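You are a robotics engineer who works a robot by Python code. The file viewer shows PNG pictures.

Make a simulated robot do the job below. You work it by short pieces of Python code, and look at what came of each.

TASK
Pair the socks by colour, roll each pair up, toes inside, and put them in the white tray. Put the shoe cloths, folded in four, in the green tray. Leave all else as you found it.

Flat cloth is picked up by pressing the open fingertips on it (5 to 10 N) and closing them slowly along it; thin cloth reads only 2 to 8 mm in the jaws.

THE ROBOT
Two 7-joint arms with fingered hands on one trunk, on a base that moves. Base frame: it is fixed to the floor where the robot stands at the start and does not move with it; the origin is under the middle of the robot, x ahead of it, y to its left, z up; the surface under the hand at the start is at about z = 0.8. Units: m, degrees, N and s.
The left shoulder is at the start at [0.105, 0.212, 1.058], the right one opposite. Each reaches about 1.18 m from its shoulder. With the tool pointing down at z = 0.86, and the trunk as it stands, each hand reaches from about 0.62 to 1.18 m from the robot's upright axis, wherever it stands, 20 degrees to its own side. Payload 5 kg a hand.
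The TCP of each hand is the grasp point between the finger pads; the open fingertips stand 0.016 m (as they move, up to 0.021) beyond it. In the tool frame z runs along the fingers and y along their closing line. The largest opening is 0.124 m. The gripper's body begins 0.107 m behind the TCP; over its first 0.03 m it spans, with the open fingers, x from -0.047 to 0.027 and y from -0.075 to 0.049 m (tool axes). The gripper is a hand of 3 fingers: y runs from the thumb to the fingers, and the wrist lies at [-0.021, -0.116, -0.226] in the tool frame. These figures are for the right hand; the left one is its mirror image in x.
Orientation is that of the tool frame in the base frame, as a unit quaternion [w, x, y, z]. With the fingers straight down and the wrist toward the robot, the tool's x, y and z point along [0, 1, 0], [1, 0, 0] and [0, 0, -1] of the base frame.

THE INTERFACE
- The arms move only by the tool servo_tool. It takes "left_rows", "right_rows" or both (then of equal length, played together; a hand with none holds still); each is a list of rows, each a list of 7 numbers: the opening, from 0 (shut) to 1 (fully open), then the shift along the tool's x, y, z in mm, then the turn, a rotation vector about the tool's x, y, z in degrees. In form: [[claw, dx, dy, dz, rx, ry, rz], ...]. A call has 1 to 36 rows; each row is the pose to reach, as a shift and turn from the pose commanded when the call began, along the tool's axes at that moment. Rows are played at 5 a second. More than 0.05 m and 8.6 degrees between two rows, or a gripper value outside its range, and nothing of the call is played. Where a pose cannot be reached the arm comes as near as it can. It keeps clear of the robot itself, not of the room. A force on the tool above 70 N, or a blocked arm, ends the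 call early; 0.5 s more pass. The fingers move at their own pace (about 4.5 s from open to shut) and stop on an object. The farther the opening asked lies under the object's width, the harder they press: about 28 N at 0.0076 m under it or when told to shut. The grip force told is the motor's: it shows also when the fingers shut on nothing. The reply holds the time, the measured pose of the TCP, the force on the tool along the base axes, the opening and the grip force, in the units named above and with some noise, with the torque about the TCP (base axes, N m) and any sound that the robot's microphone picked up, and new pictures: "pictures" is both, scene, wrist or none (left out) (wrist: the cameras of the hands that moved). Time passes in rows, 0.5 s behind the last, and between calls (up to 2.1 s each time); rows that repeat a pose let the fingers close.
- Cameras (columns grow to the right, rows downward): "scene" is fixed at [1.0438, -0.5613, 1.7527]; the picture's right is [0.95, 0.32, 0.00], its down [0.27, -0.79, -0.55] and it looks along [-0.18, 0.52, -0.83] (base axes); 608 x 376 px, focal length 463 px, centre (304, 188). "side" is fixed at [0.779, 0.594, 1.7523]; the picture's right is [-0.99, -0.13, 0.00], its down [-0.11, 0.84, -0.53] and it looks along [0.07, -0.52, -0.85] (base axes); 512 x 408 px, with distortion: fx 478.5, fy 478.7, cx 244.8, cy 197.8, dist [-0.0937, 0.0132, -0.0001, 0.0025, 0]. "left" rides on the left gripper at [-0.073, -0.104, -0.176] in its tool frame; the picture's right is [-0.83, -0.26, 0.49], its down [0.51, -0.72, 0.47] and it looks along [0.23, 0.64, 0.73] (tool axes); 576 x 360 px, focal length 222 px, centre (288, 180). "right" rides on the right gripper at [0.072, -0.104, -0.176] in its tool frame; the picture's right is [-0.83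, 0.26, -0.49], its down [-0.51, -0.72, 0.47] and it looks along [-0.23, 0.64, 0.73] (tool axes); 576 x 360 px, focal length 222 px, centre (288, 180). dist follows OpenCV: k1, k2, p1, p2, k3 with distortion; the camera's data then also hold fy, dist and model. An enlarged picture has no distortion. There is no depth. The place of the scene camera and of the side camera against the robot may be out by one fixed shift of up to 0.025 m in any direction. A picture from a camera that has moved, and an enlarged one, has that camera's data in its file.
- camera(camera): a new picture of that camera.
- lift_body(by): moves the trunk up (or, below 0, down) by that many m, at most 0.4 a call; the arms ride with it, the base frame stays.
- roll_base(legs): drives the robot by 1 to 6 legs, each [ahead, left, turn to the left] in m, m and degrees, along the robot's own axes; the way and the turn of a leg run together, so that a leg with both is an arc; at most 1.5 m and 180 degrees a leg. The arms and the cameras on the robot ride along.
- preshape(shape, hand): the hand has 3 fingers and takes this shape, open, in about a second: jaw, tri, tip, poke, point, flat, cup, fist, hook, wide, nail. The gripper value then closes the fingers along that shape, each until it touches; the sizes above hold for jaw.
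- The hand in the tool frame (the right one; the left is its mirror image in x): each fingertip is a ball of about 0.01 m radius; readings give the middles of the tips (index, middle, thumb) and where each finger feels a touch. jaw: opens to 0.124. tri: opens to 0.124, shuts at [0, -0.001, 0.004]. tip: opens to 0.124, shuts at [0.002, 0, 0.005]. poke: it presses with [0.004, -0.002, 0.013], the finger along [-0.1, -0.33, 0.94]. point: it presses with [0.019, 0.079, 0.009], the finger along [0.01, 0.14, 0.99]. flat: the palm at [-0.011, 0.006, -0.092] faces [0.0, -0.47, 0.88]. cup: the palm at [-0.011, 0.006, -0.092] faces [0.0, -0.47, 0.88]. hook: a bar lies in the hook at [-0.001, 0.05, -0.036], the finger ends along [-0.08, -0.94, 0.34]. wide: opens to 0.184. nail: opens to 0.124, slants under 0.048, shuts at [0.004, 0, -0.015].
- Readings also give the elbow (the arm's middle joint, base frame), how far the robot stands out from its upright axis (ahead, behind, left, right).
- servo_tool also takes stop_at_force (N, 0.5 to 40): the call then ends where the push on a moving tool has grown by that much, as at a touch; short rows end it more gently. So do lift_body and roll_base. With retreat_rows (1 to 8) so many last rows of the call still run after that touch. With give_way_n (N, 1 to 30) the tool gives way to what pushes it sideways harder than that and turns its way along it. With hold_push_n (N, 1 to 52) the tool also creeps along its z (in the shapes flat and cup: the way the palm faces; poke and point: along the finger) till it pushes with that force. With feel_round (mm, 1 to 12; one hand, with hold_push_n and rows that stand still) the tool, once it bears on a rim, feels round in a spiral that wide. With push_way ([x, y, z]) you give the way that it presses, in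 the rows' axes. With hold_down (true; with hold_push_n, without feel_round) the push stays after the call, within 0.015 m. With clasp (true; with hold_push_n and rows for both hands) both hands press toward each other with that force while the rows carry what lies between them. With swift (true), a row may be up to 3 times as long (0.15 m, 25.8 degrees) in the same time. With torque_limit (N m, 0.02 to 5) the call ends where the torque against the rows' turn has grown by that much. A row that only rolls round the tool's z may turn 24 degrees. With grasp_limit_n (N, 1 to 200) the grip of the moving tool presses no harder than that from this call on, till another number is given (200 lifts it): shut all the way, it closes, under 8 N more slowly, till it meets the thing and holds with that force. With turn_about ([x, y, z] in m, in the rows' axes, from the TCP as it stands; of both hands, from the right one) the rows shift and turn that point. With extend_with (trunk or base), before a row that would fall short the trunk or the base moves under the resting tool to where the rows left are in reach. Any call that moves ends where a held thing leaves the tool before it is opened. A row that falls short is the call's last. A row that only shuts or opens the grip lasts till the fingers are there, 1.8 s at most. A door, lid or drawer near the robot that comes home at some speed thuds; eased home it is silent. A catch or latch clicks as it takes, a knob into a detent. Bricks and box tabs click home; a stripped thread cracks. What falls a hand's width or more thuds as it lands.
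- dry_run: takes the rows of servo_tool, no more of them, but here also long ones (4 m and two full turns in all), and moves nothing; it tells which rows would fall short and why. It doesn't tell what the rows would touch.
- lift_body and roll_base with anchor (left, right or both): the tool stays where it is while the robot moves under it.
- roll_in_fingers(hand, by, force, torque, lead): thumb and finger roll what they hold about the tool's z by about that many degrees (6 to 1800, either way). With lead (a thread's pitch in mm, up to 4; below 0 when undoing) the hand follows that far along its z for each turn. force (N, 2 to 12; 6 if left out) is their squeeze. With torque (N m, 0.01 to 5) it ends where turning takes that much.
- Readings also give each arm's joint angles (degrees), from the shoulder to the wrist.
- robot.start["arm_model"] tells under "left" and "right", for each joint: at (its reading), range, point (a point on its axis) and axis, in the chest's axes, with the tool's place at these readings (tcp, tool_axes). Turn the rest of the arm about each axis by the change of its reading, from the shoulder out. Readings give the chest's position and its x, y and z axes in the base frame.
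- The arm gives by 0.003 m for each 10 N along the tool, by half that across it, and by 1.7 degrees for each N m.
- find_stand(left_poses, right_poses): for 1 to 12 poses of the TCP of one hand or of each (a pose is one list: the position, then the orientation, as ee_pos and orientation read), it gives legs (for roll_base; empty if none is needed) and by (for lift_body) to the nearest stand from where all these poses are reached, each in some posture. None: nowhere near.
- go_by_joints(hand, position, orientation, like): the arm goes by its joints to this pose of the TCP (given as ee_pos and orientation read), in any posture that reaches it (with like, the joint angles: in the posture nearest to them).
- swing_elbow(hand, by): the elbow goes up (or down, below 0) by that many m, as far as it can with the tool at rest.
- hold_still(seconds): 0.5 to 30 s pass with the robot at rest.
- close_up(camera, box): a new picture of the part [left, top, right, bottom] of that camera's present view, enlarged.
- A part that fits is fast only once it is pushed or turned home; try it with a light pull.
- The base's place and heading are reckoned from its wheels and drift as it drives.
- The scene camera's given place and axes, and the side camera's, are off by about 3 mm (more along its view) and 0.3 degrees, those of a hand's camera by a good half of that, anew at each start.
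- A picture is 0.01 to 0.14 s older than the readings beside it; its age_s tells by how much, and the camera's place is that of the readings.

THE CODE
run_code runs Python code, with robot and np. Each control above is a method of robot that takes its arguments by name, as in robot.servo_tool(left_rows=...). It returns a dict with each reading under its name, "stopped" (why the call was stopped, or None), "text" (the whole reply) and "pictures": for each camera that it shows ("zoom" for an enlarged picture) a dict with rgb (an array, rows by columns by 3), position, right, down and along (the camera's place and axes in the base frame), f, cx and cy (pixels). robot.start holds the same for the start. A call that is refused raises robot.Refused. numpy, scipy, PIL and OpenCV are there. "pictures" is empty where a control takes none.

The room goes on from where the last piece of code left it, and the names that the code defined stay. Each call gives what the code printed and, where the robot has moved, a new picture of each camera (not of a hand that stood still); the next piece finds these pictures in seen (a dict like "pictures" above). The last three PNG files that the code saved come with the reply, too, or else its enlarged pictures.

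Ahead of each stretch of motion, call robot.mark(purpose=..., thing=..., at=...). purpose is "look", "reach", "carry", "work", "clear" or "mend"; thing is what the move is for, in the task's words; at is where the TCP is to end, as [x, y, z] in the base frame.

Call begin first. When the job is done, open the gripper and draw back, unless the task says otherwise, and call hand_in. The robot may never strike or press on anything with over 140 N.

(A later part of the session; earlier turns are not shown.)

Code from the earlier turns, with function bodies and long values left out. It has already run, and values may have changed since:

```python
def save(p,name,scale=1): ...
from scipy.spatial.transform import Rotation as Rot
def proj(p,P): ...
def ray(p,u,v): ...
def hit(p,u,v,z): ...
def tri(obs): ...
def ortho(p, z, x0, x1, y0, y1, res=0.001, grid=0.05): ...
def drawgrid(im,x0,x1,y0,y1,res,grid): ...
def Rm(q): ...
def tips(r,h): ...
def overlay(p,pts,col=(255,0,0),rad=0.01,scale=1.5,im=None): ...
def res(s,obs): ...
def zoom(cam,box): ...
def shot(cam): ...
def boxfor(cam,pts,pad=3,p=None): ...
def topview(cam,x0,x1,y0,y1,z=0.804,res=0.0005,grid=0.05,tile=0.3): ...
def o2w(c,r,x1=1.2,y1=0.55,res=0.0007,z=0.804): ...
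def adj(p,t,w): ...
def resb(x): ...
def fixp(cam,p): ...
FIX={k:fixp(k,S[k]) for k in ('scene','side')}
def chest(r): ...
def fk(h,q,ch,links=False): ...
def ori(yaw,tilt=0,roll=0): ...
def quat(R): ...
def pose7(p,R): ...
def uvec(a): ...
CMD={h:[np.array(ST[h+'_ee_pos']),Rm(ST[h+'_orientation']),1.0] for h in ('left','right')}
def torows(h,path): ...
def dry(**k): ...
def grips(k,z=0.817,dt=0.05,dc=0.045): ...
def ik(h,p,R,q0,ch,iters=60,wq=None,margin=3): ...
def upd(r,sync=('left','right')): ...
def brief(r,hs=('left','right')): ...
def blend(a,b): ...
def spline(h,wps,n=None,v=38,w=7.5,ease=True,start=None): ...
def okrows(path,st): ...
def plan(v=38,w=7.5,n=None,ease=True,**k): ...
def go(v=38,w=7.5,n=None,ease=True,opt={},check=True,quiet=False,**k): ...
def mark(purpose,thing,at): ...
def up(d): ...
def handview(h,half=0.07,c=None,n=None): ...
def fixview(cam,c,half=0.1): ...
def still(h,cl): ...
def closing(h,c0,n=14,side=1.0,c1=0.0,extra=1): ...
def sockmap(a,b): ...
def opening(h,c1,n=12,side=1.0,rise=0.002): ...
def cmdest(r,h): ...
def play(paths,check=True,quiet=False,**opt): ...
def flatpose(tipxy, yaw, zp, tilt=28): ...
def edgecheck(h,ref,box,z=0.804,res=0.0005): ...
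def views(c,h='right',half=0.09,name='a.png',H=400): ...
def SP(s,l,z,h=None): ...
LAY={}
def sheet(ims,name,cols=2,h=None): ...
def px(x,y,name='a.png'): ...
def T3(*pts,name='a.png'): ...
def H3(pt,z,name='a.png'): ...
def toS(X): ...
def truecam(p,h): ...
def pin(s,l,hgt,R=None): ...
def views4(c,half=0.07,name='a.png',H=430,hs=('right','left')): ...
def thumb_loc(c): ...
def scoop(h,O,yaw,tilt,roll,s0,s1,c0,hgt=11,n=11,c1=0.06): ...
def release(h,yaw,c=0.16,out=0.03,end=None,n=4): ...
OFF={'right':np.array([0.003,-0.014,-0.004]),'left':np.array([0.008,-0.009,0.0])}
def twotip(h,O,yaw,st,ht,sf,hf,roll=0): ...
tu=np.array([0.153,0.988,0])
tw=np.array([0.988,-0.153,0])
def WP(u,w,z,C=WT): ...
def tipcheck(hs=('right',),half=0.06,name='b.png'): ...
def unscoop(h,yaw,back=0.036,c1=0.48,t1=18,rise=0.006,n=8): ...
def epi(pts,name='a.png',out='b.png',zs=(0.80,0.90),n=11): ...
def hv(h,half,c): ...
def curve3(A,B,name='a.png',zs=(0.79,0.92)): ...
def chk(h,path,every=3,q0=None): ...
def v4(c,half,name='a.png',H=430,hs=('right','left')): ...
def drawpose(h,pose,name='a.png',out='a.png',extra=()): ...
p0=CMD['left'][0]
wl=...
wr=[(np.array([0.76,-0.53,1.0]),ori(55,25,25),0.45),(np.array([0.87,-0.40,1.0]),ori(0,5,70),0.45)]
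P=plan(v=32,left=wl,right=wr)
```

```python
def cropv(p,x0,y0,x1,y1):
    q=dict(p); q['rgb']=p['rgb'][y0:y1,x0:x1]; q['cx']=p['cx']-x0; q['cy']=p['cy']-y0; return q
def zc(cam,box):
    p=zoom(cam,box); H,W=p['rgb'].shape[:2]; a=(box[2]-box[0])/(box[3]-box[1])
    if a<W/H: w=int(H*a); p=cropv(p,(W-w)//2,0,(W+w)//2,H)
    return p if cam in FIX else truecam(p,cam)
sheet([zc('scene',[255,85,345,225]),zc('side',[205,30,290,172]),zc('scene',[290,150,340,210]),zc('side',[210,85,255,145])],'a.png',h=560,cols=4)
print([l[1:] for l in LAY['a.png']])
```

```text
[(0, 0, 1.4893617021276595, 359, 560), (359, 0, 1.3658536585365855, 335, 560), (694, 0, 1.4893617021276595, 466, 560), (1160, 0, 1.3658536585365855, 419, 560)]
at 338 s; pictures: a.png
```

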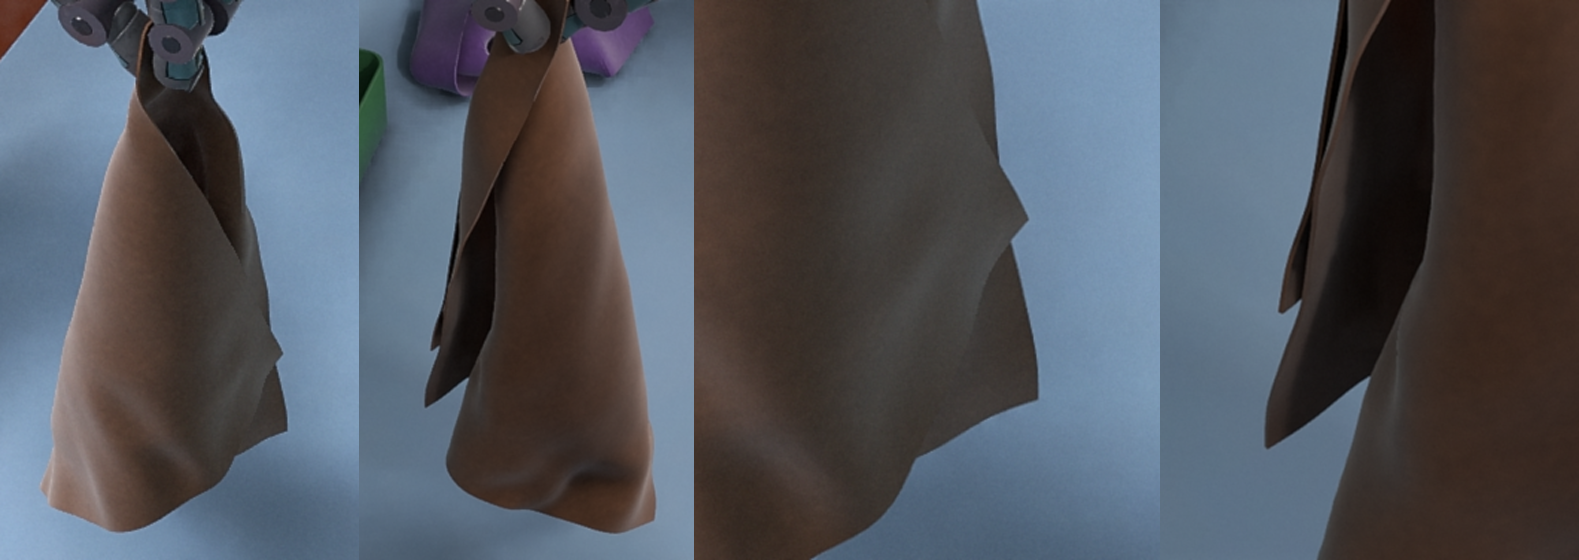

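```python
print('B',T3((1028,218),(1281,312)),'D',T3((1038,399),(1267,447)),'C',T3((46,500),(655,520)))
print('A',CMD['left'][0]-OFF['left'])
epi([(1028,218),(975,120),(990,275),(1038,399),(980,422),(917,457),(1022,290)],zs=(0.90,1.10),n=21)
```

```text
B (array([ 0.9255, -0.0579,  0.998 ]), array([0.0003, 0.0003])) D (array([ 0.9321, -0.0652,  0.9417]), array([0.0003, 0.0003])) C (array([ 0.7986, -0.0856,  0.8338]), array([0.0012, 0.0012]))
A [ 0.8701 -0.0734  1.2073]
at 338 s; pictures: b.png
```

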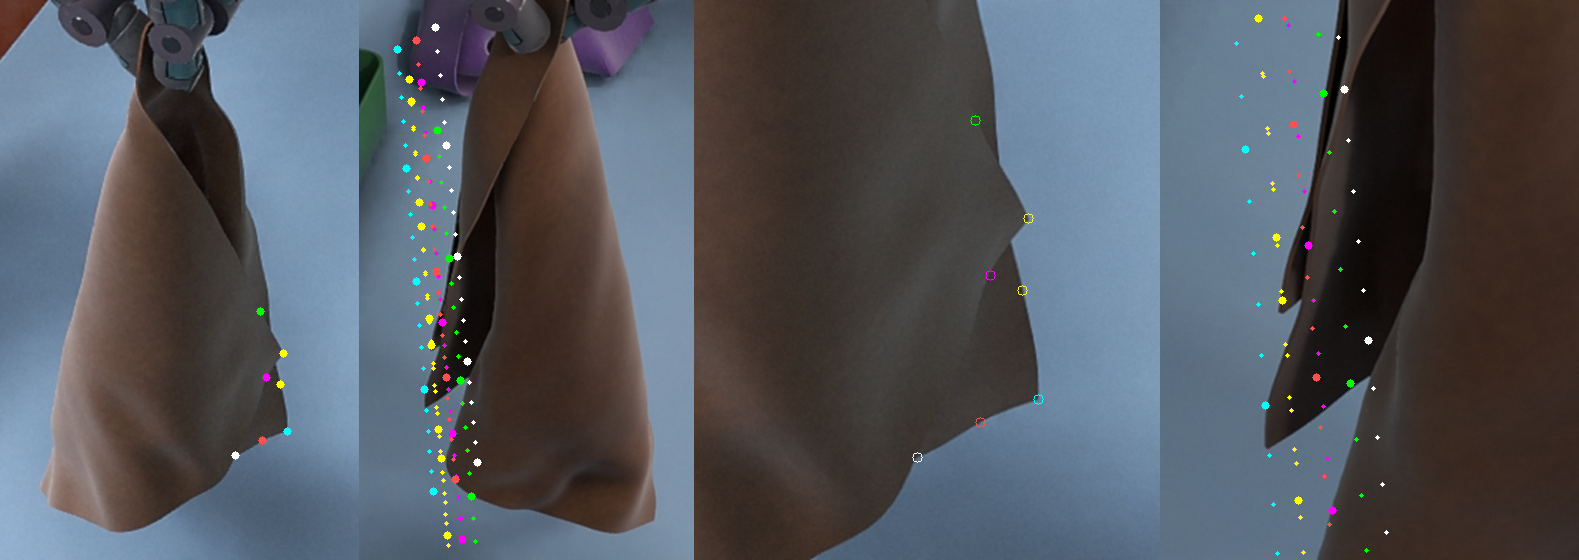

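```python
wl=[(np.array([0.87,-0.05,1.215]),ori(-68,12,40),0)]
P=plan(v=32,w=6.5,left=wl); chk('left',P['left'],4)
mark('work','brown shoe cloth',wl[-1][0])
r=play(P)
sheet([zc('scene',[235,70,375,250]),zc('side',[175,20,315,200]),hv('right',0.2,[0.87,-0.08,1.0])],'a.png',h=480,cols=3)
```

```text
0 [ 0.87  -0.061  1.21 ] [ 93.  30. -31. 120.  29. -95.  45.] err 0.0 0.0 elb [0.56 0.27 1.02] wr [ 0.665 -0.008  1.35 ]
4 [ 0.87  -0.057  1.212] [ 95.  35. -33. 119.  39. -86.  25.] err 0.0 0.0 elb [0.54 0.3  1.04] wr [0.671 0.014 1.354]
8 [ 0.87  -0.053  1.214] [ 98.  39. -36. 117.  51. -78.  -0.] err 0.0 0.0 elb [0.53 0.33 1.07] wr [0.684 0.034 1.364]
12 [ 0.87  -0.05   1.215] [100.  41. -39. 115.  60. -76. -19.] err 0.0 0.0 elb [0.53 0.34 1.09] wr [0.694 0.043 1.373]
t 340.8 stopped: None
  left [0.8702, -0.0504, 1.2134] w 0.0025 gf 28.0 F [0.8, -0.9, -0.4] q [100.1, 40.7, -38.3, 114.8, 59.4, -76.1, -19.0] elb [0.5309, 0.3372, 1.0851]
   left joints allow a turn about the tool's z of: [180.0, -160.0]
at 341 s; pictures: scene, left, side, a.png
```

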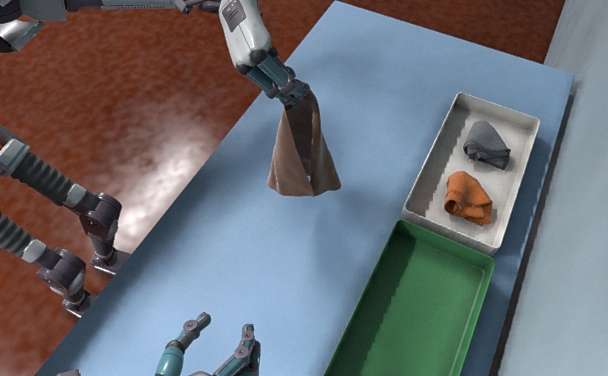

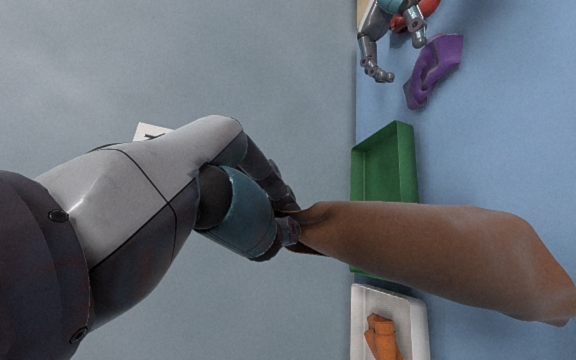

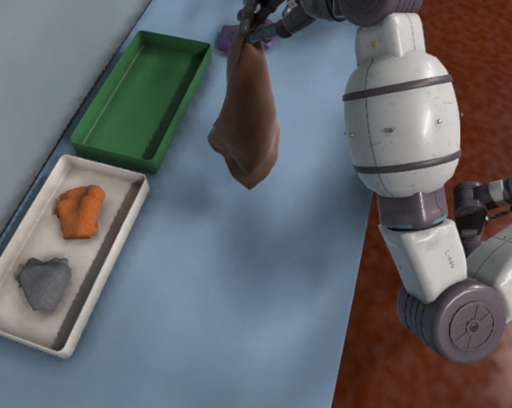

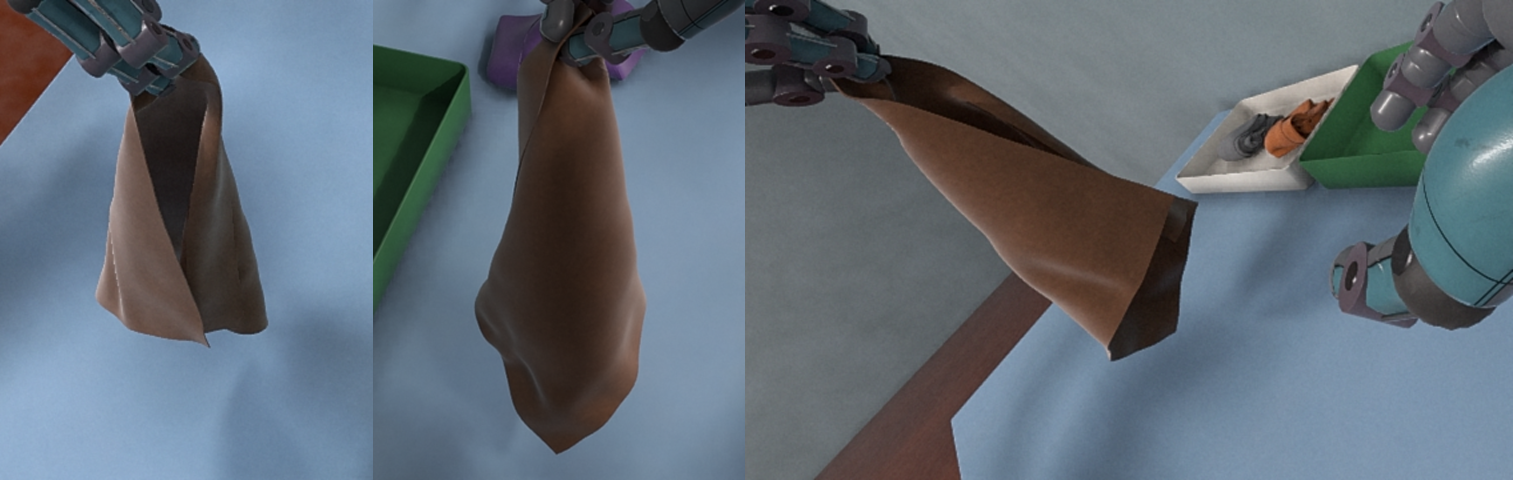

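```python
sheet([zc('scene',[260,130,350,210]),hv('right',0.085,[0.88,-0.11,0.96])],'a.png',h=520)
print([l[1:] for l in LAY['a.png']])
```

```text
[(0, 0, 1.3829787234042554, 585, 520), (585, 0, 1.4444444444444444, 832, 520)]
at 344 s; pictures: a.png
```

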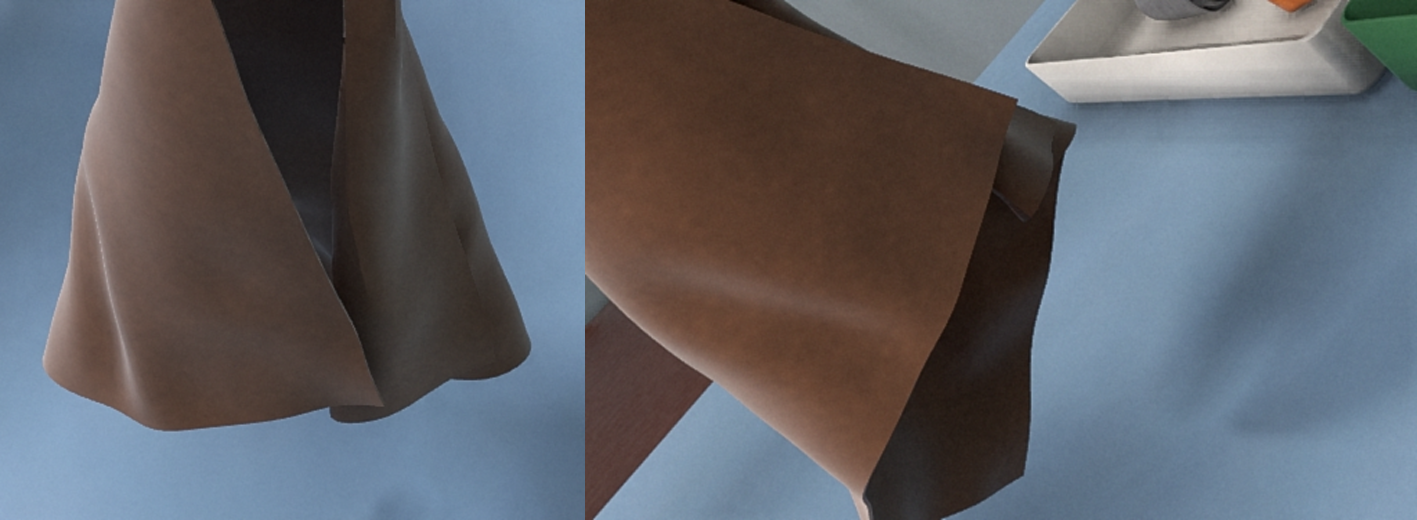

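```python
B,e=T3((383,405),(1017,99)); print('B',B,e)
print('D',T3((331,420),(1025,221)))
print('edge up'); Eu=curve3([(358,335),(330,278),(290,195),(250,100)],[(1017,99),(940,76),(870,52),(800,28),(730,0)],zs=(0.9,1.2))
print('edge side'); Es=curve3([(350,405),(320,409),(280,418),(220,427),(160,430)],[(1017,99),(1000,160),(980,225),(955,305),(920,380),(880,455),(866,490)],zs=(0.85,1.1))
print('D flap lower edge'); Ed=curve3([(360,422),(400,410),(450,380)],[(1025,221),(1045,195),(1052,160),(1055,135),(1076,125)],zs=(0.85,1.1))
```

```text
B [ 0.9257 -0.0992  0.9863] [0.0021 0.0021]
D (array([ 0.9029, -0.0854,  0.9512]), array([0.001, 0.001]))
edge up
(358, 335) [([0.915, -0.098, 1.019], 0.5)]
(330, 278) [([0.907, -0.098, 1.044], 0.4)]
(290, 195) [([0.894, -0.096, 1.076], 14.7)]
(250, 100) [([0.875, -0.074, 1.084], 121.9)]
edge side
(350, 405) [([0.913, -0.095, 0.976], 0.3)]
(320, 409) [([0.904, -0.098, 0.974], 0.7)]
(280, 418) [([0.893, -0.104, 0.973], 0.4)]
(220, 427) [([0.876, -0.111, 0.97], 0.2)]
(160, 430) [([0.858, -0.115, 0.965], 0.6)]
D flap lower edge
(360, 422) [([0.913, -0.083, 0.95], 0.2)]
(400, 410) [([0.923, -0.075, 0.95], 0.4)]
(450, 380) [([0.934, -0.056, 0.945], 0.5)]
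at 344 s; pictures: none, as the robot has not moved
```

```python
Rz=lambda a: Rot.from_euler('z',a,degrees=True).as_matrix()
wl=[(np.array([0.87,-0.05,1.225]),Rz(-62)@CMD['left'][1],0)]
wr=[(np.array([0.905,-0.28,1.008]),ori(25,2,84),0.38),(np.array([0.905,-0.178,1.01]),ori(38,0,90),0.32)]
P=plan(v=26,w=6,left=wl,right=wr); chk('left',P['left'],4); chk('right',P['right'],4)
mark('reach','brown shoe cloth',[0.86,-0.11,1.01])
r=play(P)
v4([0.87,-0.125,1.0],0.09,hs=('right',))
```

```text
0 [ 0.87  -0.05   1.214] [100.  41. -38. 115.  61. -75. -20.] err 0.1 0.0 elb [0.53 0.34 1.08] wr [0.696 0.046 1.372]
4 [ 0.87  -0.05   1.218] [ 98.  42. -34. 107.  83. -71. -46.] err 0.0 0.0 elb [0.52 0.35 1.08] wr [0.742 0.102 1.376]
8 [ 0.87  -0.05   1.222] [ 99.  37. -31.  94. 104. -81. -72.] err 0.0 0.0 elb [0.54 0.32 1.08] wr [0.814 0.141 1.38 ]
12 [ 0.87  -0.05   1.225] [102.  33. -31.  83. 114. -93. -86.] err 0.1 0.0 elb [0.57 0.29 1.09] wr [0.869 0.149 1.383]
0 [ 0.872 -0.396  1.   ] [ 61.  54. -25. 100. 108. -39.  27.] err 0.1 0.0 elb [ 0.35 -0.76  0.95] wr [ 0.755 -0.617  1.046]
4 [ 0.899 -0.324  1.006] [ 70.  40. -27.  85. 118. -55.  17.] err 0.0 0.0 elb [ 0.43 -0.68  0.92] wr [ 0.849 -0.572  1.024]
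8 [ 0.905 -0.239  1.009] [ 77.  29. -31.  73. 124. -68.  13.] err 0.0 0.0 elb [ 0.5  -0.6   0.92] wr [ 0.919 -0.493  1.   ]
12 [ 0.905 -0.178  1.01 ] [ 80.  22. -34.  66. 126. -73.  13.] err 0.1 0.0 elb [ 0.53 -0.54  0.92] wr [ 0.952 -0.427  0.989]
t 347.1 stopped: None
  left [0.8699, -0.0498, 1.2255] w 0.0022 gf 28.2 F [-0.1, -0.7, -0.9] q [102.1, 32.7, -30.1, 83.3, 113.4, -93.4, -85.9] elb [0.5692, 0.286, 1.0881]
  right [0.9047, -0.1784, 1.0099] w 0.0403 gf 0.1 F [0.1, 0.3, 1.1] q [80.4, 22.5, -33.7, 66.0, 126.0, -72.8, 13.1] elb [0.5299, -0.546, 0.922]
   left joints allow a turn about the tool's z of: [100.0, -230.0] | right joints allow a turn about the tool's z of: [110.0, -70.0]
at 348 s; pictures: scene, right, left, side, a.png
```

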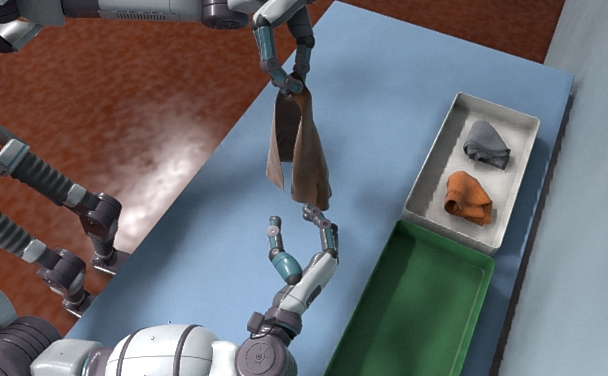

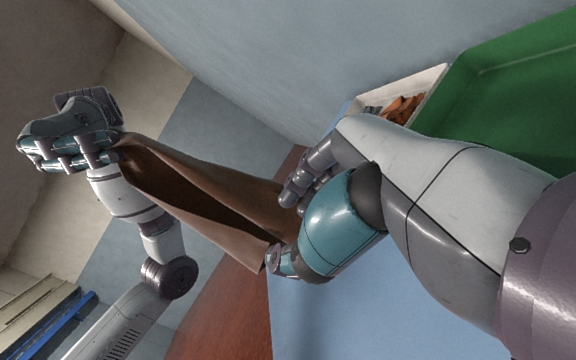

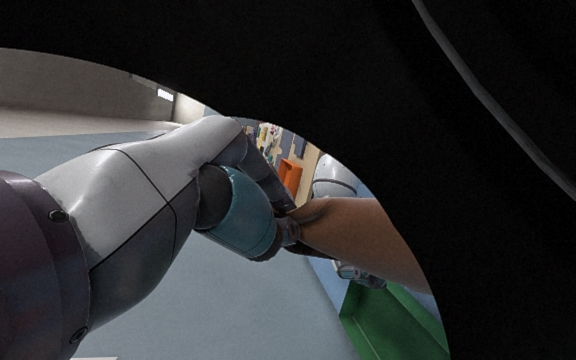

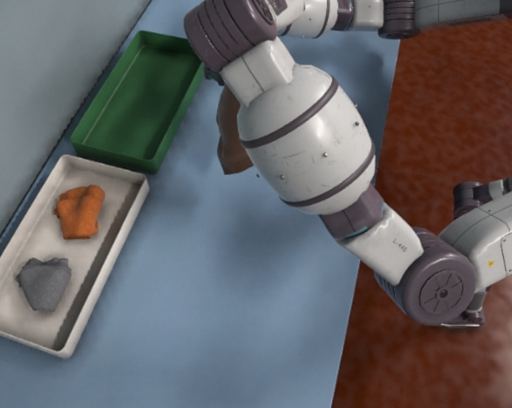

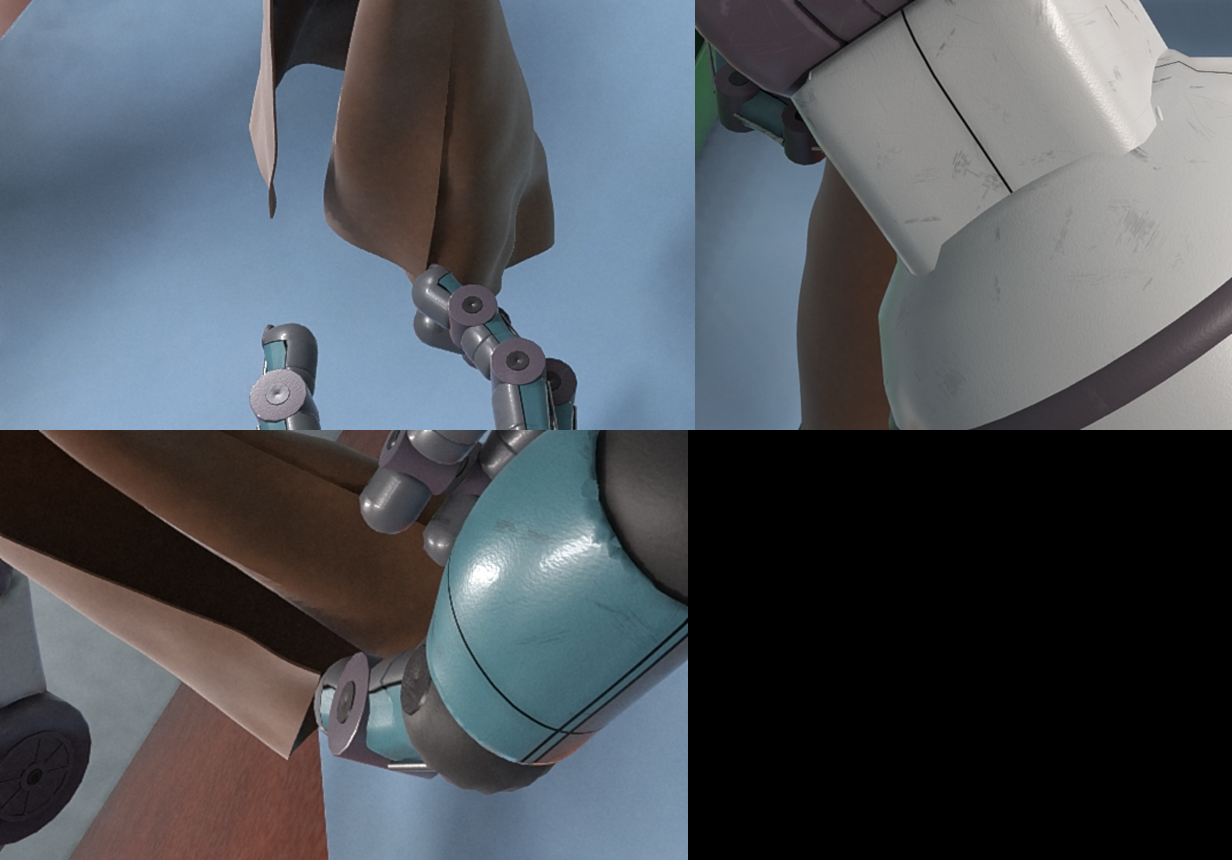

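```python
V=v4([0.86,-0.125,1.0],0.06,hs=('right',)); sheet([V[0],V[2]],'a.png',h=440)
print([l[1:] for l in LAY['a.png']])
```

```text
[(0, 0, 1.1702127659574468, 711, 440), (711, 0, 1.2222222222222223, 704, 440)]
at 349 s; pictures: a.png
```

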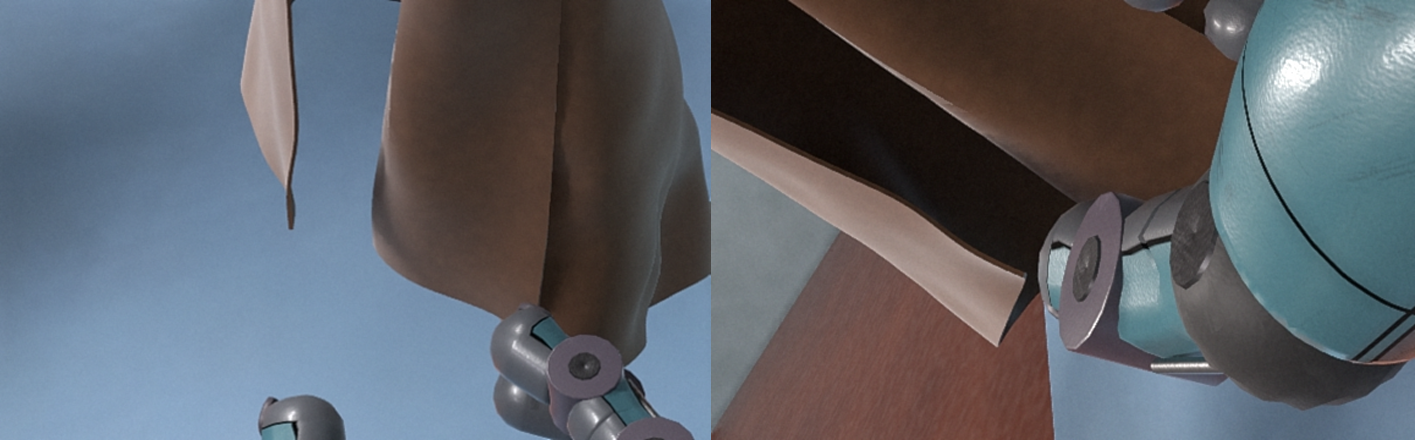

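```python
B,e=T3((291,229),(1025,277)); F,e2=T3((241,82),(999,346)); print(B,e,F,e2)
Eu=curve3([(294,150),(295,100),(291,20)],[(1025,277),(960,245),(890,195),(800,150),(712,112)],zs=(0.95,1.2))
V=v4([0.86,-0.125,1.0],0.06,hs=('right',)); sheet([V[0],V[2]],'a.png',h=440)
```

```text
[ 0.8467 -0.1363  1.0045] [0.001 0.001] [ 0.8091 -0.0807  0.9826] [0.0013 0.0013]
(294, 150) [([0.841, -0.12, 1.016], 6.7), ([0.841, -0.121, 1.018], 6.8), ([0.842, -0.121, 1.019], 7.0)]
(295, 100) [([0.848, -0.131, 1.058], 4.0), ([0.849, -0.134, 1.062], 1.6), ([0.85, -0.135, 1.064], 0.4)]
(291, 20) [([0.845, -0.122, 1.079], 1.4), ([0.845, -0.122, 1.08], 0.6)]
at 349 s; pictures: a.png
```

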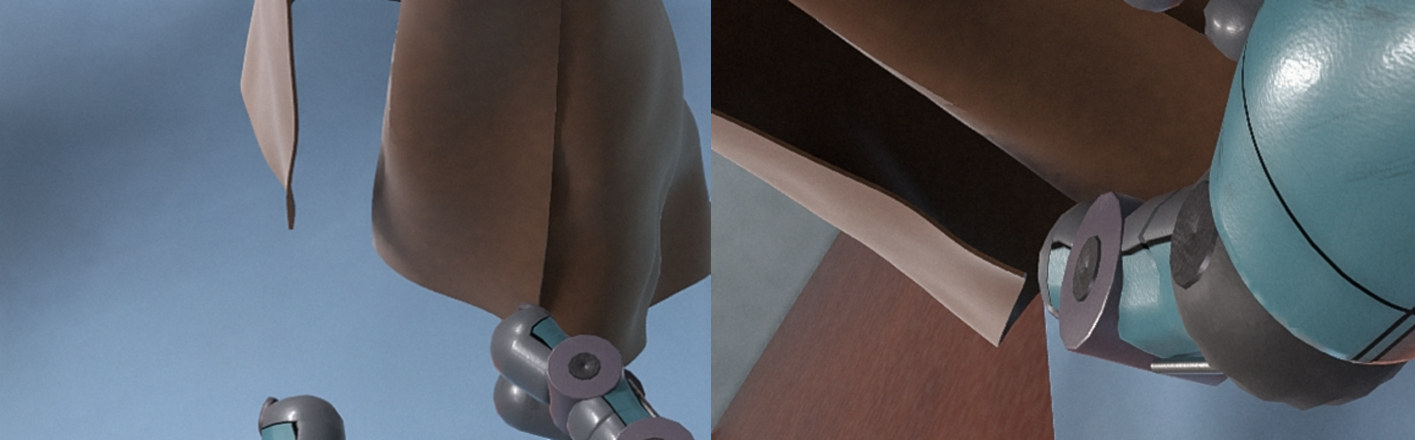

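```python
Rg=ori(28,0,90); Pg=np.array([0.838,-0.116,1.021])-Rg[:,2]*0.003+OFF['right']
p=spline('right',[(Pg-Rg[:,2]*0.04,Rg,0.27),(Pg,Rg,0.25)],v=20)
p+=[(Pg,Rg,c) for c in np.linspace(0.2,0,5)]+[(Pg,Rg,0)]*2
mark('reach','brown shoe cloth',Pg)
r=play({'right':p})
V=v4([0.84,-0.11,1.03],0.08,hs=('right',)); sheet([V[0],V[2]],'a.png',h=440)
```

```text
t 353.5 stopped: None
  right [0.8426, -0.1154, 1.018] w 0.0028 gf 28.2 F [-0.1, 0.4, 0.8] q [71.4, 26.9, -35.6, 89.3, 117.9, -50.7, 24.5] elb [0.4738, -0.5788, 0.8789]
   left_mean force: [0.06, -0.77, -0.76] | right_mean force: [-0.13, 0.32, 0.88] | right joints allow a turn about the tool's z of: [150.0, -110.0]
at 354 s; pictures: scene, right, side, a.png
```

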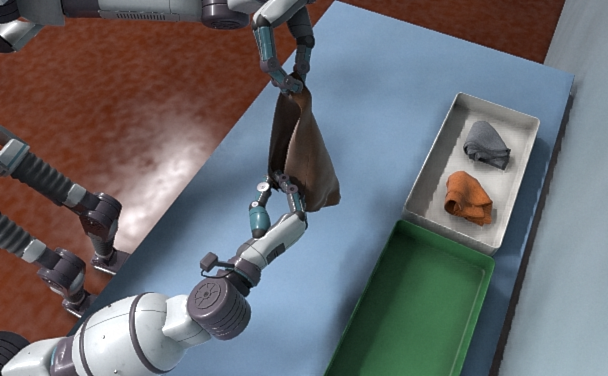

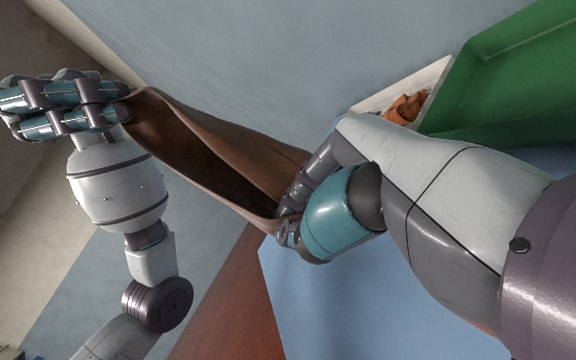

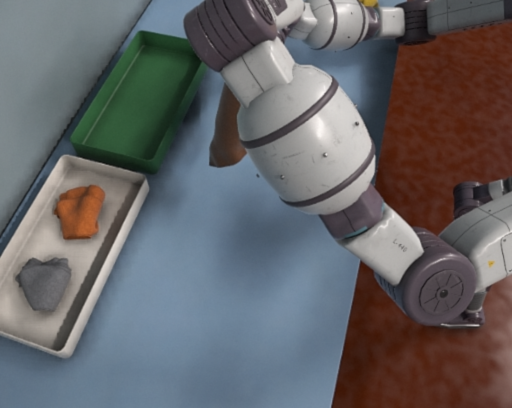

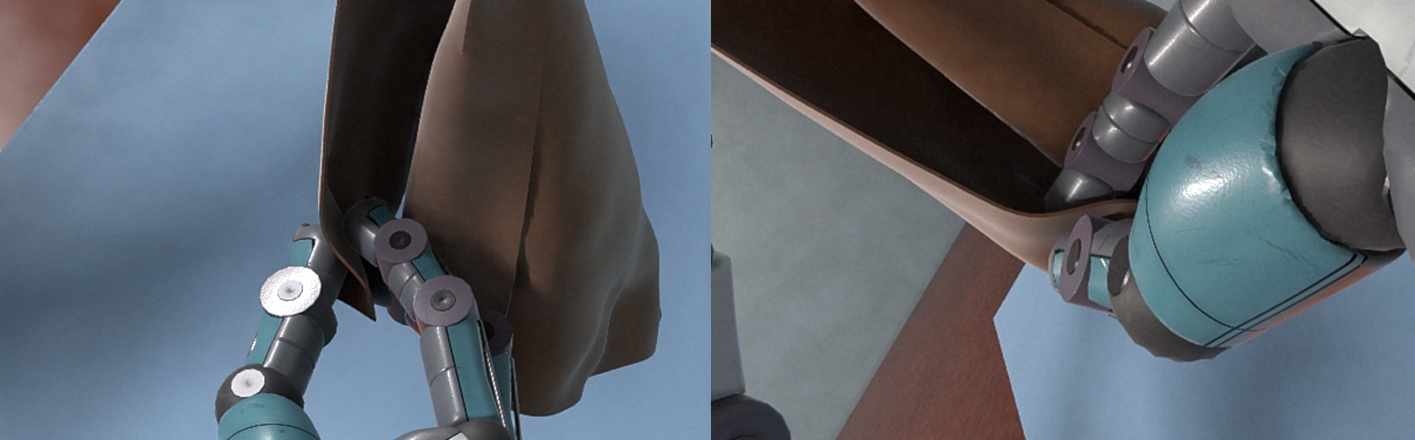

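```python
W0=np.array([0.866,-0.082])
def WK(u,w,z,h=None): return np.array([W0[0],W0[1],z])+tu*u+tw*w+(OFF[h] if h else 0)
wl=[(WK(0.108,-0.02,1.135,'left'),ori(-9,15,12),0)]
wr=[(WK(-0.108,-0.02,1.135,'right'),ori(-9,15,16),0)]
P=plan(v=30,w=7,left=wl,right=wr); print(len(P['left']))
print([round(float(np.linalg.norm(a[0]-OFF['left']-b[0]+OFF['right'])),3) for a,b in zip(P['left'],P['right'])])
chk('left',P['left'],5); chk('right',P['right'],5)
mark('work','brown shoe cloth',wr[-1][0])
r=play(P)
v4(WK(0,-0.02,1.0),0.22)
```

```text
19
[0.21, 0.204, 0.197, 0.19, 0.184, 0.179, 0.175, 0.172, 0.171, 0.172, 0.173, 0.177, 0.181, 0.186, 0.193, 0.201, 0.209, 0.214, 0.216]
0 [ 0.87  -0.049  1.224] [102.  33. -30.  84. 113. -92. -85.] err 0.0 0.0 elb [0.57 0.29 1.09] wr [0.865 0.151 1.382]
5 [ 0.868 -0.024  1.2  ] [ 95.  43. -30. 101.  98. -72. -55.] err 0.0 0.0 elb [0.51 0.35 1.06] wr [0.779 0.161 1.351]
10 [0.866 0.003 1.174] [ 93.  49. -35. 114.  69. -67. -10.] err 0.0 0.0 elb [0.47 0.39 1.06] wr [0.708 0.125 1.332]
15 [0.864 0.03  1.147] [ 96.  46. -40. 118.  45. -87.  26.] err 0.0 0.0 elb [0.5  0.37 1.07] wr [0.685 0.063 1.326]
18 [0.863 0.04  1.138] [ 97.  44. -42. 117.  40. -96.  36.] err 0.0 0.0 elb [0.51 0.36 1.07] wr [0.691 0.041 1.325]
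0 [ 0.842 -0.116  1.019] [ 72.  28. -36.  90. 117. -50.  25.] err 0.0 0.0 elb [ 0.47 -0.58  0.88] wr [ 0.844 -0.37   1.002]
5 [ 0.84  -0.135  1.051] [ 83.  40. -47. 104.  91. -43.  51.] err 0.0 0.0 elb [ 0.49 -0.67  0.97] wr [ 0.789 -0.375  1.117]
10 [ 0.837 -0.155  1.085] [ 96.  43. -54. 114.  62. -58.  76.] err 0.0 0.0 elb [ 0.51 -0.69  1.05] wr [ 0.725 -0.337  1.223]
15 [ 0.834 -0.176  1.12 ] [108.  39. -61. 120.  46. -83.  84.] err 0.0 0.0 elb [ 0.55 -0.66  1.12] wr [ 0.67  -0.267  1.292]
18 [ 0.833 -0.183  1.132] [112.  37. -64. 120.  42. -92.  84.] err 0.0 0.0 elb [ 0.57 -0.64  1.15] wr [ 0.655 -0.238  1.306]
t 358.6 stopped: None
  left [0.8633, 0.0403, 1.1389] w 0.0022 gf 28.1 F [0.1, -0.7, 0.3] q [97.3, 43.5, -41.4, 117.3, 39.5, -96.7, 35.0] elb [0.5121, 0.3541, 1.0699]
  right [0.8327, -0.1832, 1.1316] w 0.0 gf 27.8 F [0.2, 0.3, 0.1] q [111.9, 36.7, -64.2, 120.3, 42.4, -91.9, 84.0] elb [0.568, -0.6412, 1.1431]
   left joints allow a turn about the tool's z of: [220.0, -120.0] | right joints allow a turn about the tool's z of: [90.0, -250.0]
at 359 s; pictures: scene, right, left, side, a.png
```

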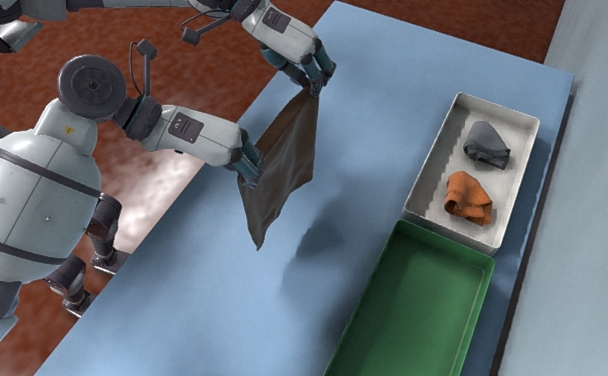

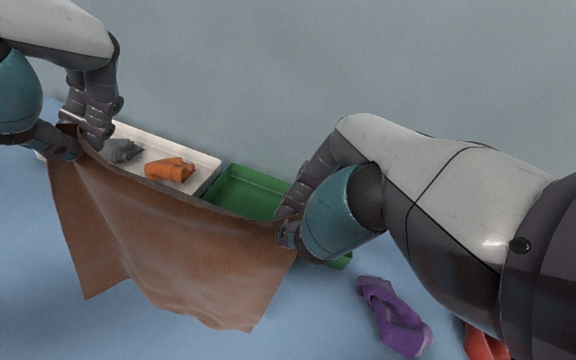

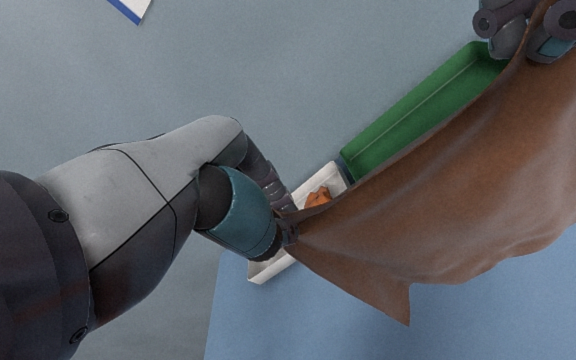

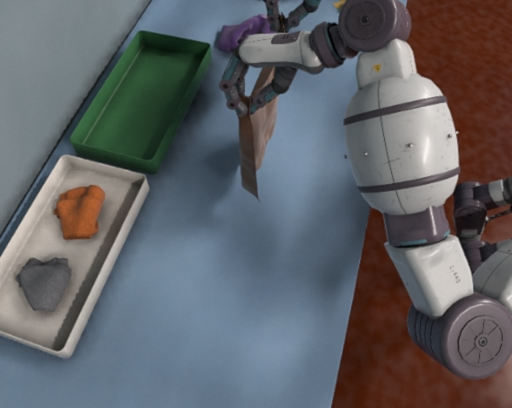

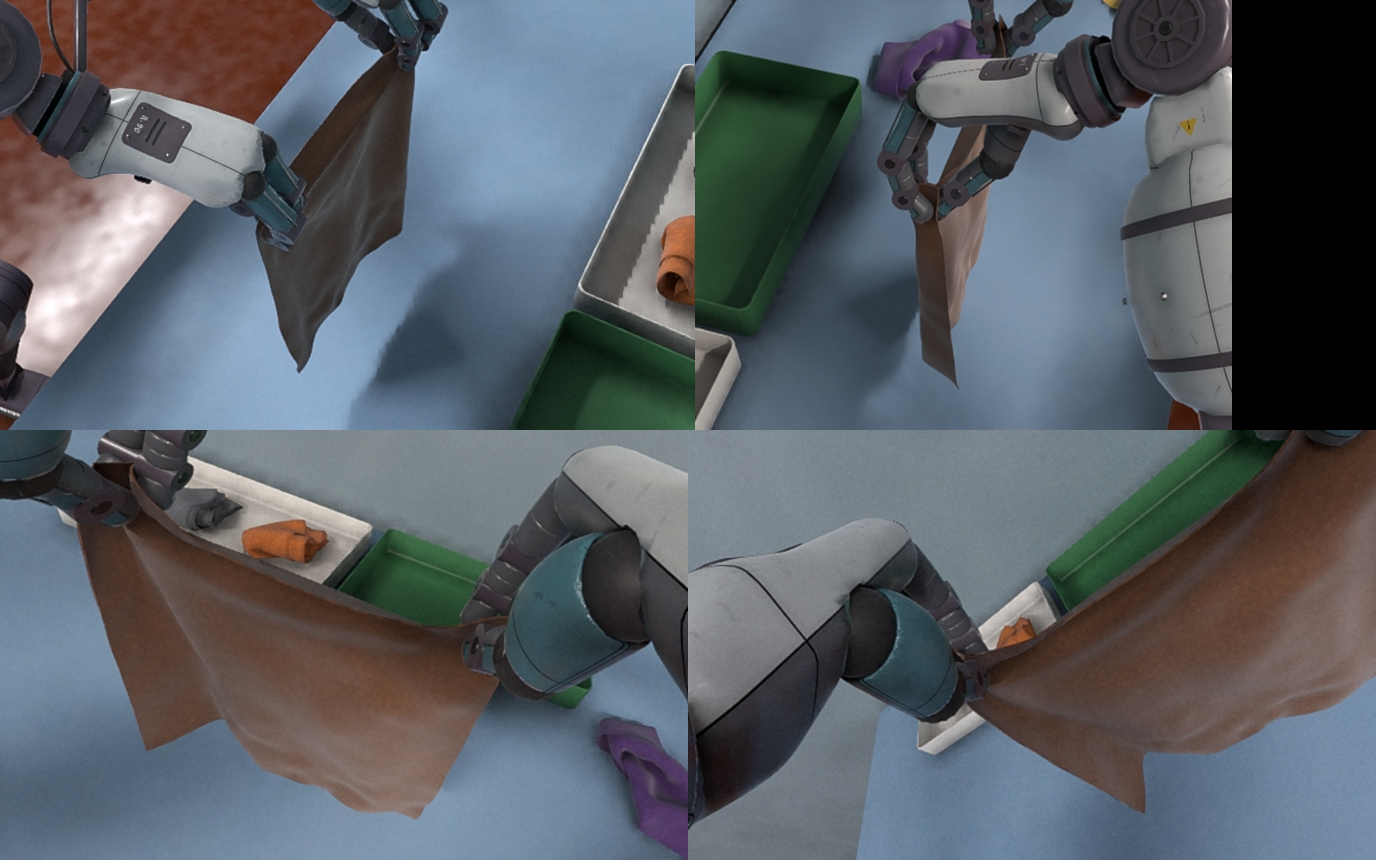

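```python
def toW(X): d=np.array(X)-np.array([W0[0],W0[1],0.8]); return np.round([d@tu*1000,d@tw*1000,d[2]*1000],1)
D,e=T3((402,231),(958,388),(147,750),(1145,812)); print('D',toW(D),e)
C,e=T3((298,372),(418,818)); print('C',toW(C),e)
print('L',toW(CMD['left'][0]-OFF['left']),'R',toW(CMD['right'][0]-OFF['right']))
E=curve3([(160,515),(220,550),(300,585),(380,612),(440,627)],[(390,55),(360,80),(335,110),(310,150),(295,175)],zs=(1.05,1.16))
print([toW(x) for x in E])
sheet([zc('right',[30,100,130,180]),zc('left',[450,0,576,90]),fixview('side',CMD['left'][0]-OFF['left'],0.05),fixview('scene',CMD['right'][0]-OFF['right'],0.05)],'b.png',h=400)
```

```text
D [124.8 -36.4  43.6] [0.028  0.0202 0.0163 0.0095]
C [-125.2  -20.2   63. ] [0.0015 0.0015]
L [108.6 -19.5 335.9] R [-108.5  -19.9  334.6]
(160, 515) [([0.853, 0.001, 1.139], 0.4)]
(220, 550) [([0.84, -0.037, 1.138], 0.3)]
(300, 585) [([0.832, -0.082, 1.136], 0.6)]
(380, 612) [([0.828, -0.126, 1.134], 0.3)]
(440, 627) [([0.824, -0.159, 1.139], 14.3)]
[array([ 80.2, -25.3, 339.5]), array([ 40.7, -32.4, 338. ]), array([ -5.1, -34. , 336. ]), array([-49.1, -30.8, 334.5]), array([-82.6, -30. , 339. ])]
at 361 s; pictures: b.png
```

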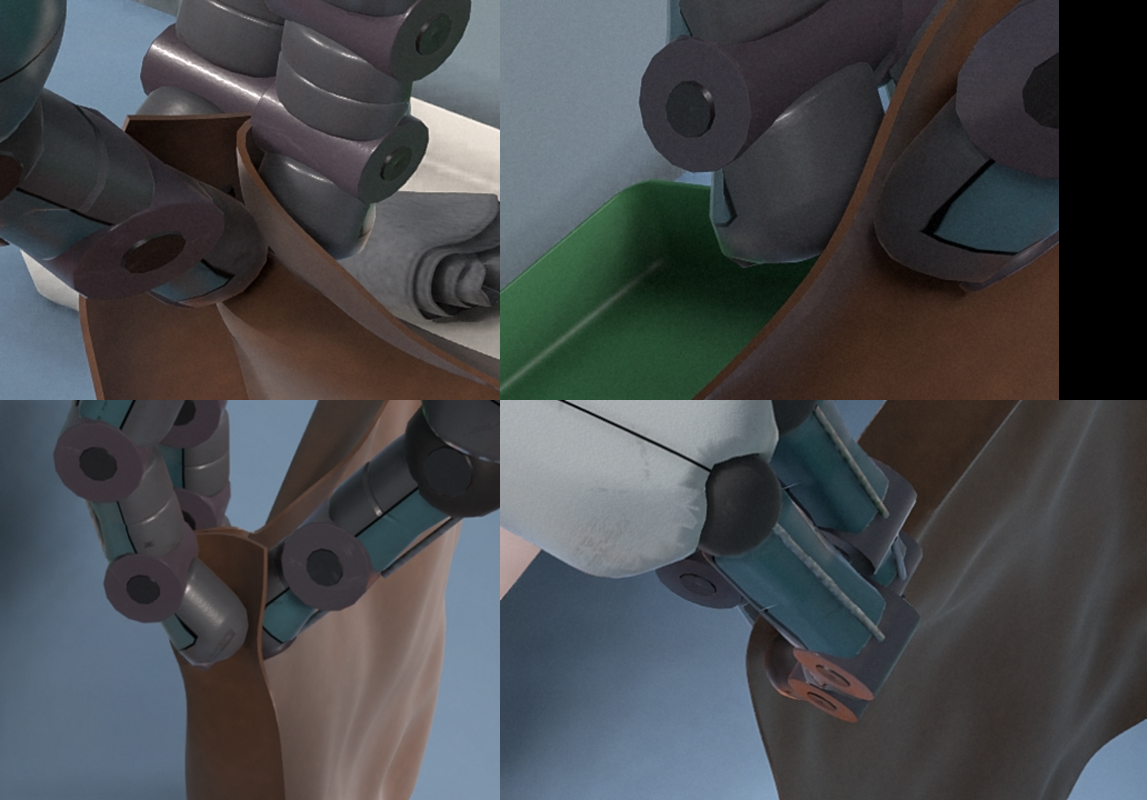

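```python
V=v4(WK(0,-0.02,1.0),0.22)
D,e=T3((958,388),(147,750),(1145,812)); print('D',toW(D),e)
X,e=T3((402,231),(222,718),(1143,755)); print('pleat',toW(X),e)
print(toW(T3((298,372),(418,818))[0]))
```

```text
D [125.6 -50.3  74.2] [0.0045 0.0039 0.002 ]
pleat [94.6 -0.3 69.6] [0.0046 0.0013 0.0045]
[-125.1  -20.2   62.9]
at 361 s; pictures: a.png
```

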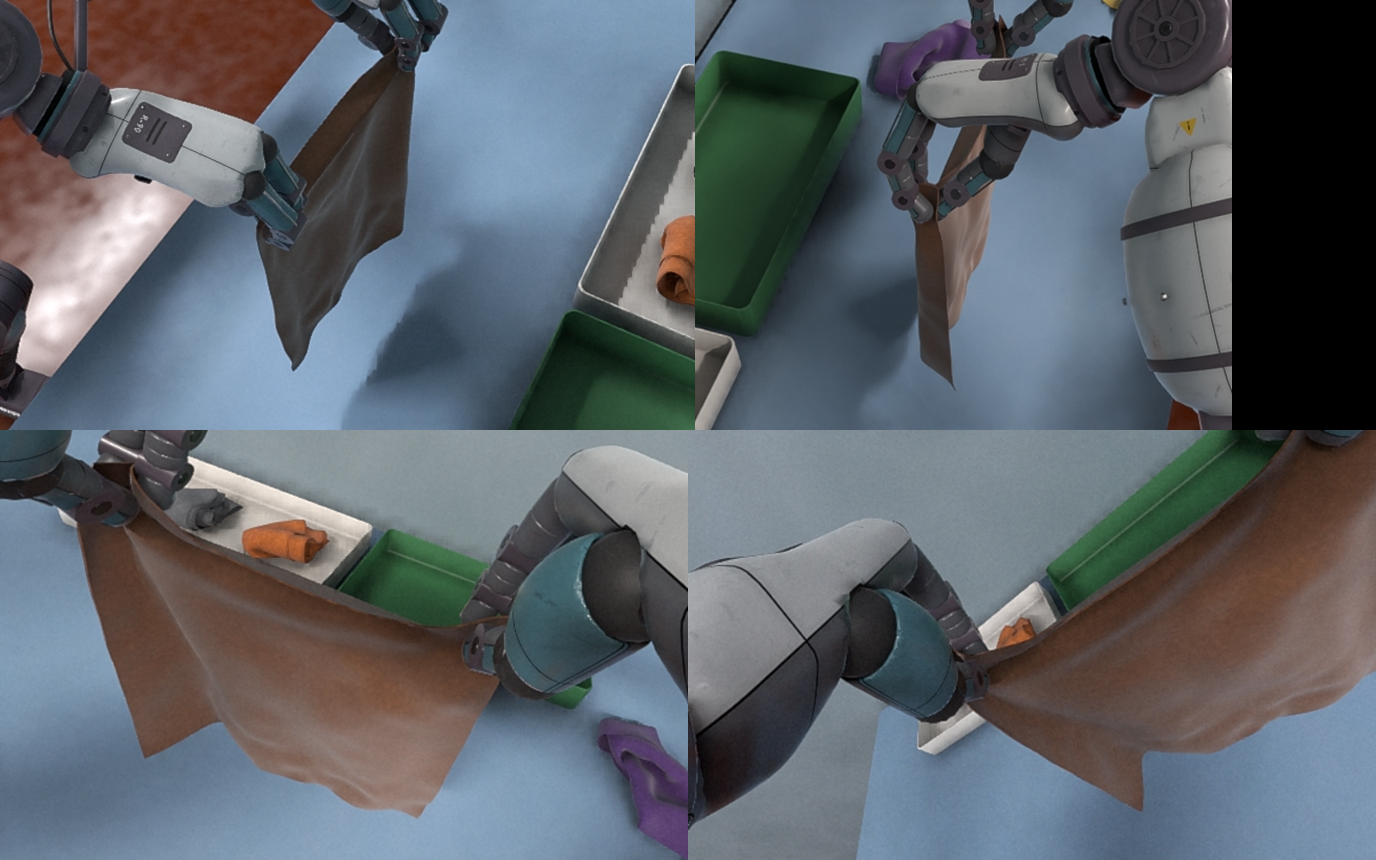

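```python
def both(wps,hw=0.111,rl=22,rr=18,u0=0.0):
    return dict(left=[(WK(u0+hw,w,0.8+z,'left'),ori(-9,t,rl),0) for w,z,t in wps],right=[(WK(u0-hw,w,0.8+z,'right'),ori(-9,t,rr),0) for w,z,t in wps])
P=plan(v=24,**both([(-0.028,0.29,10),(0.02,0.245,6),(0.09,0.19,4),(0.165,0.128,4)])); print(len(P['left']))
chk('left',P['left'],6); chk('right',P['right'],6)
mark('work','brown shoe cloth',P['right'][-1][0])
r=play(P)
v4(WK(0,0.07,0.84),0.19)
```

```text
15
0 [0.861 0.041 1.134] [ 97.  44. -42. 118.  39. -97.  35.] err 0.0 0.0 elb [0.51 0.35 1.07] wr [0.69  0.038 1.322]
6 [0.922 0.034 1.032] [ 97.  38. -52. 106.  32. -96.  30.] err 0.0 0.0 elb [0.54 0.31 1.05] wr [ 0.777 -0.009  1.237]
12 [1.032 0.017 0.943] [ 97.  29. -56.  85.  27. -83.  26.] err 0.0 0.0 elb [0.57 0.25 1.03] wr [ 0.892 -0.027  1.152]
14 [1.046 0.014 0.931] [ 97.  28. -57.  82.  26. -81.  25.] err 0.1 0.0 elb [0.57 0.24 1.03] wr [ 0.907 -0.029  1.139]
0 [ 0.83  -0.183  1.126] [111.  37. -64. 121.  43. -92.  84.] err 0.0 0.0 elb [ 0.57 -0.64  1.14] wr [ 0.655 -0.24   1.301]
6 [ 0.891 -0.195  1.026] [105.  37. -66. 110.  45. -81.  80.] err 0.0 0.0 elb [ 0.56 -0.64  1.09] wr [ 0.744 -0.262  1.222]
12 [ 1.001 -0.212  0.937] [101.  32. -68.  90.  43. -68.  71.] err 0.0 0.0 elb [ 0.57 -0.61  1.06] wr [ 0.858 -0.28   1.137]
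14 [ 1.015 -0.214  0.925] [101.  31. -68.  88.  43. -66.  70.] err 0.0 0.0 elb [ 0.57 -0.6   1.06] wr [ 0.873 -0.282  1.124]
t 364.2 stopped: None
  left [1.046, 0.0142, 0.9301] w 0.0022 gf 28.1 F [-0.1, -1.3, 0.1] q [96.6, 28.1, -57.2, 81.3, 26.5, -80.9, 25.2] elb [0.574, 0.241, 1.031]
  right [1.0149, -0.2131, 0.9254] w 0.0 gf 28.2 F [0.1, 0.9, 0.3] q [100.6, 31.4, -68.1, 87.6, 42.9, -66.0, 69.9] elb [0.572, -0.602, 1.058]
   left joints allow a turn about the tool's z of: [110.0, -80.0] | right joints allow a turn about the tool's z of: [130.0, -140.0]
at 365 s; pictures: scene, right, left, side, a.png
```

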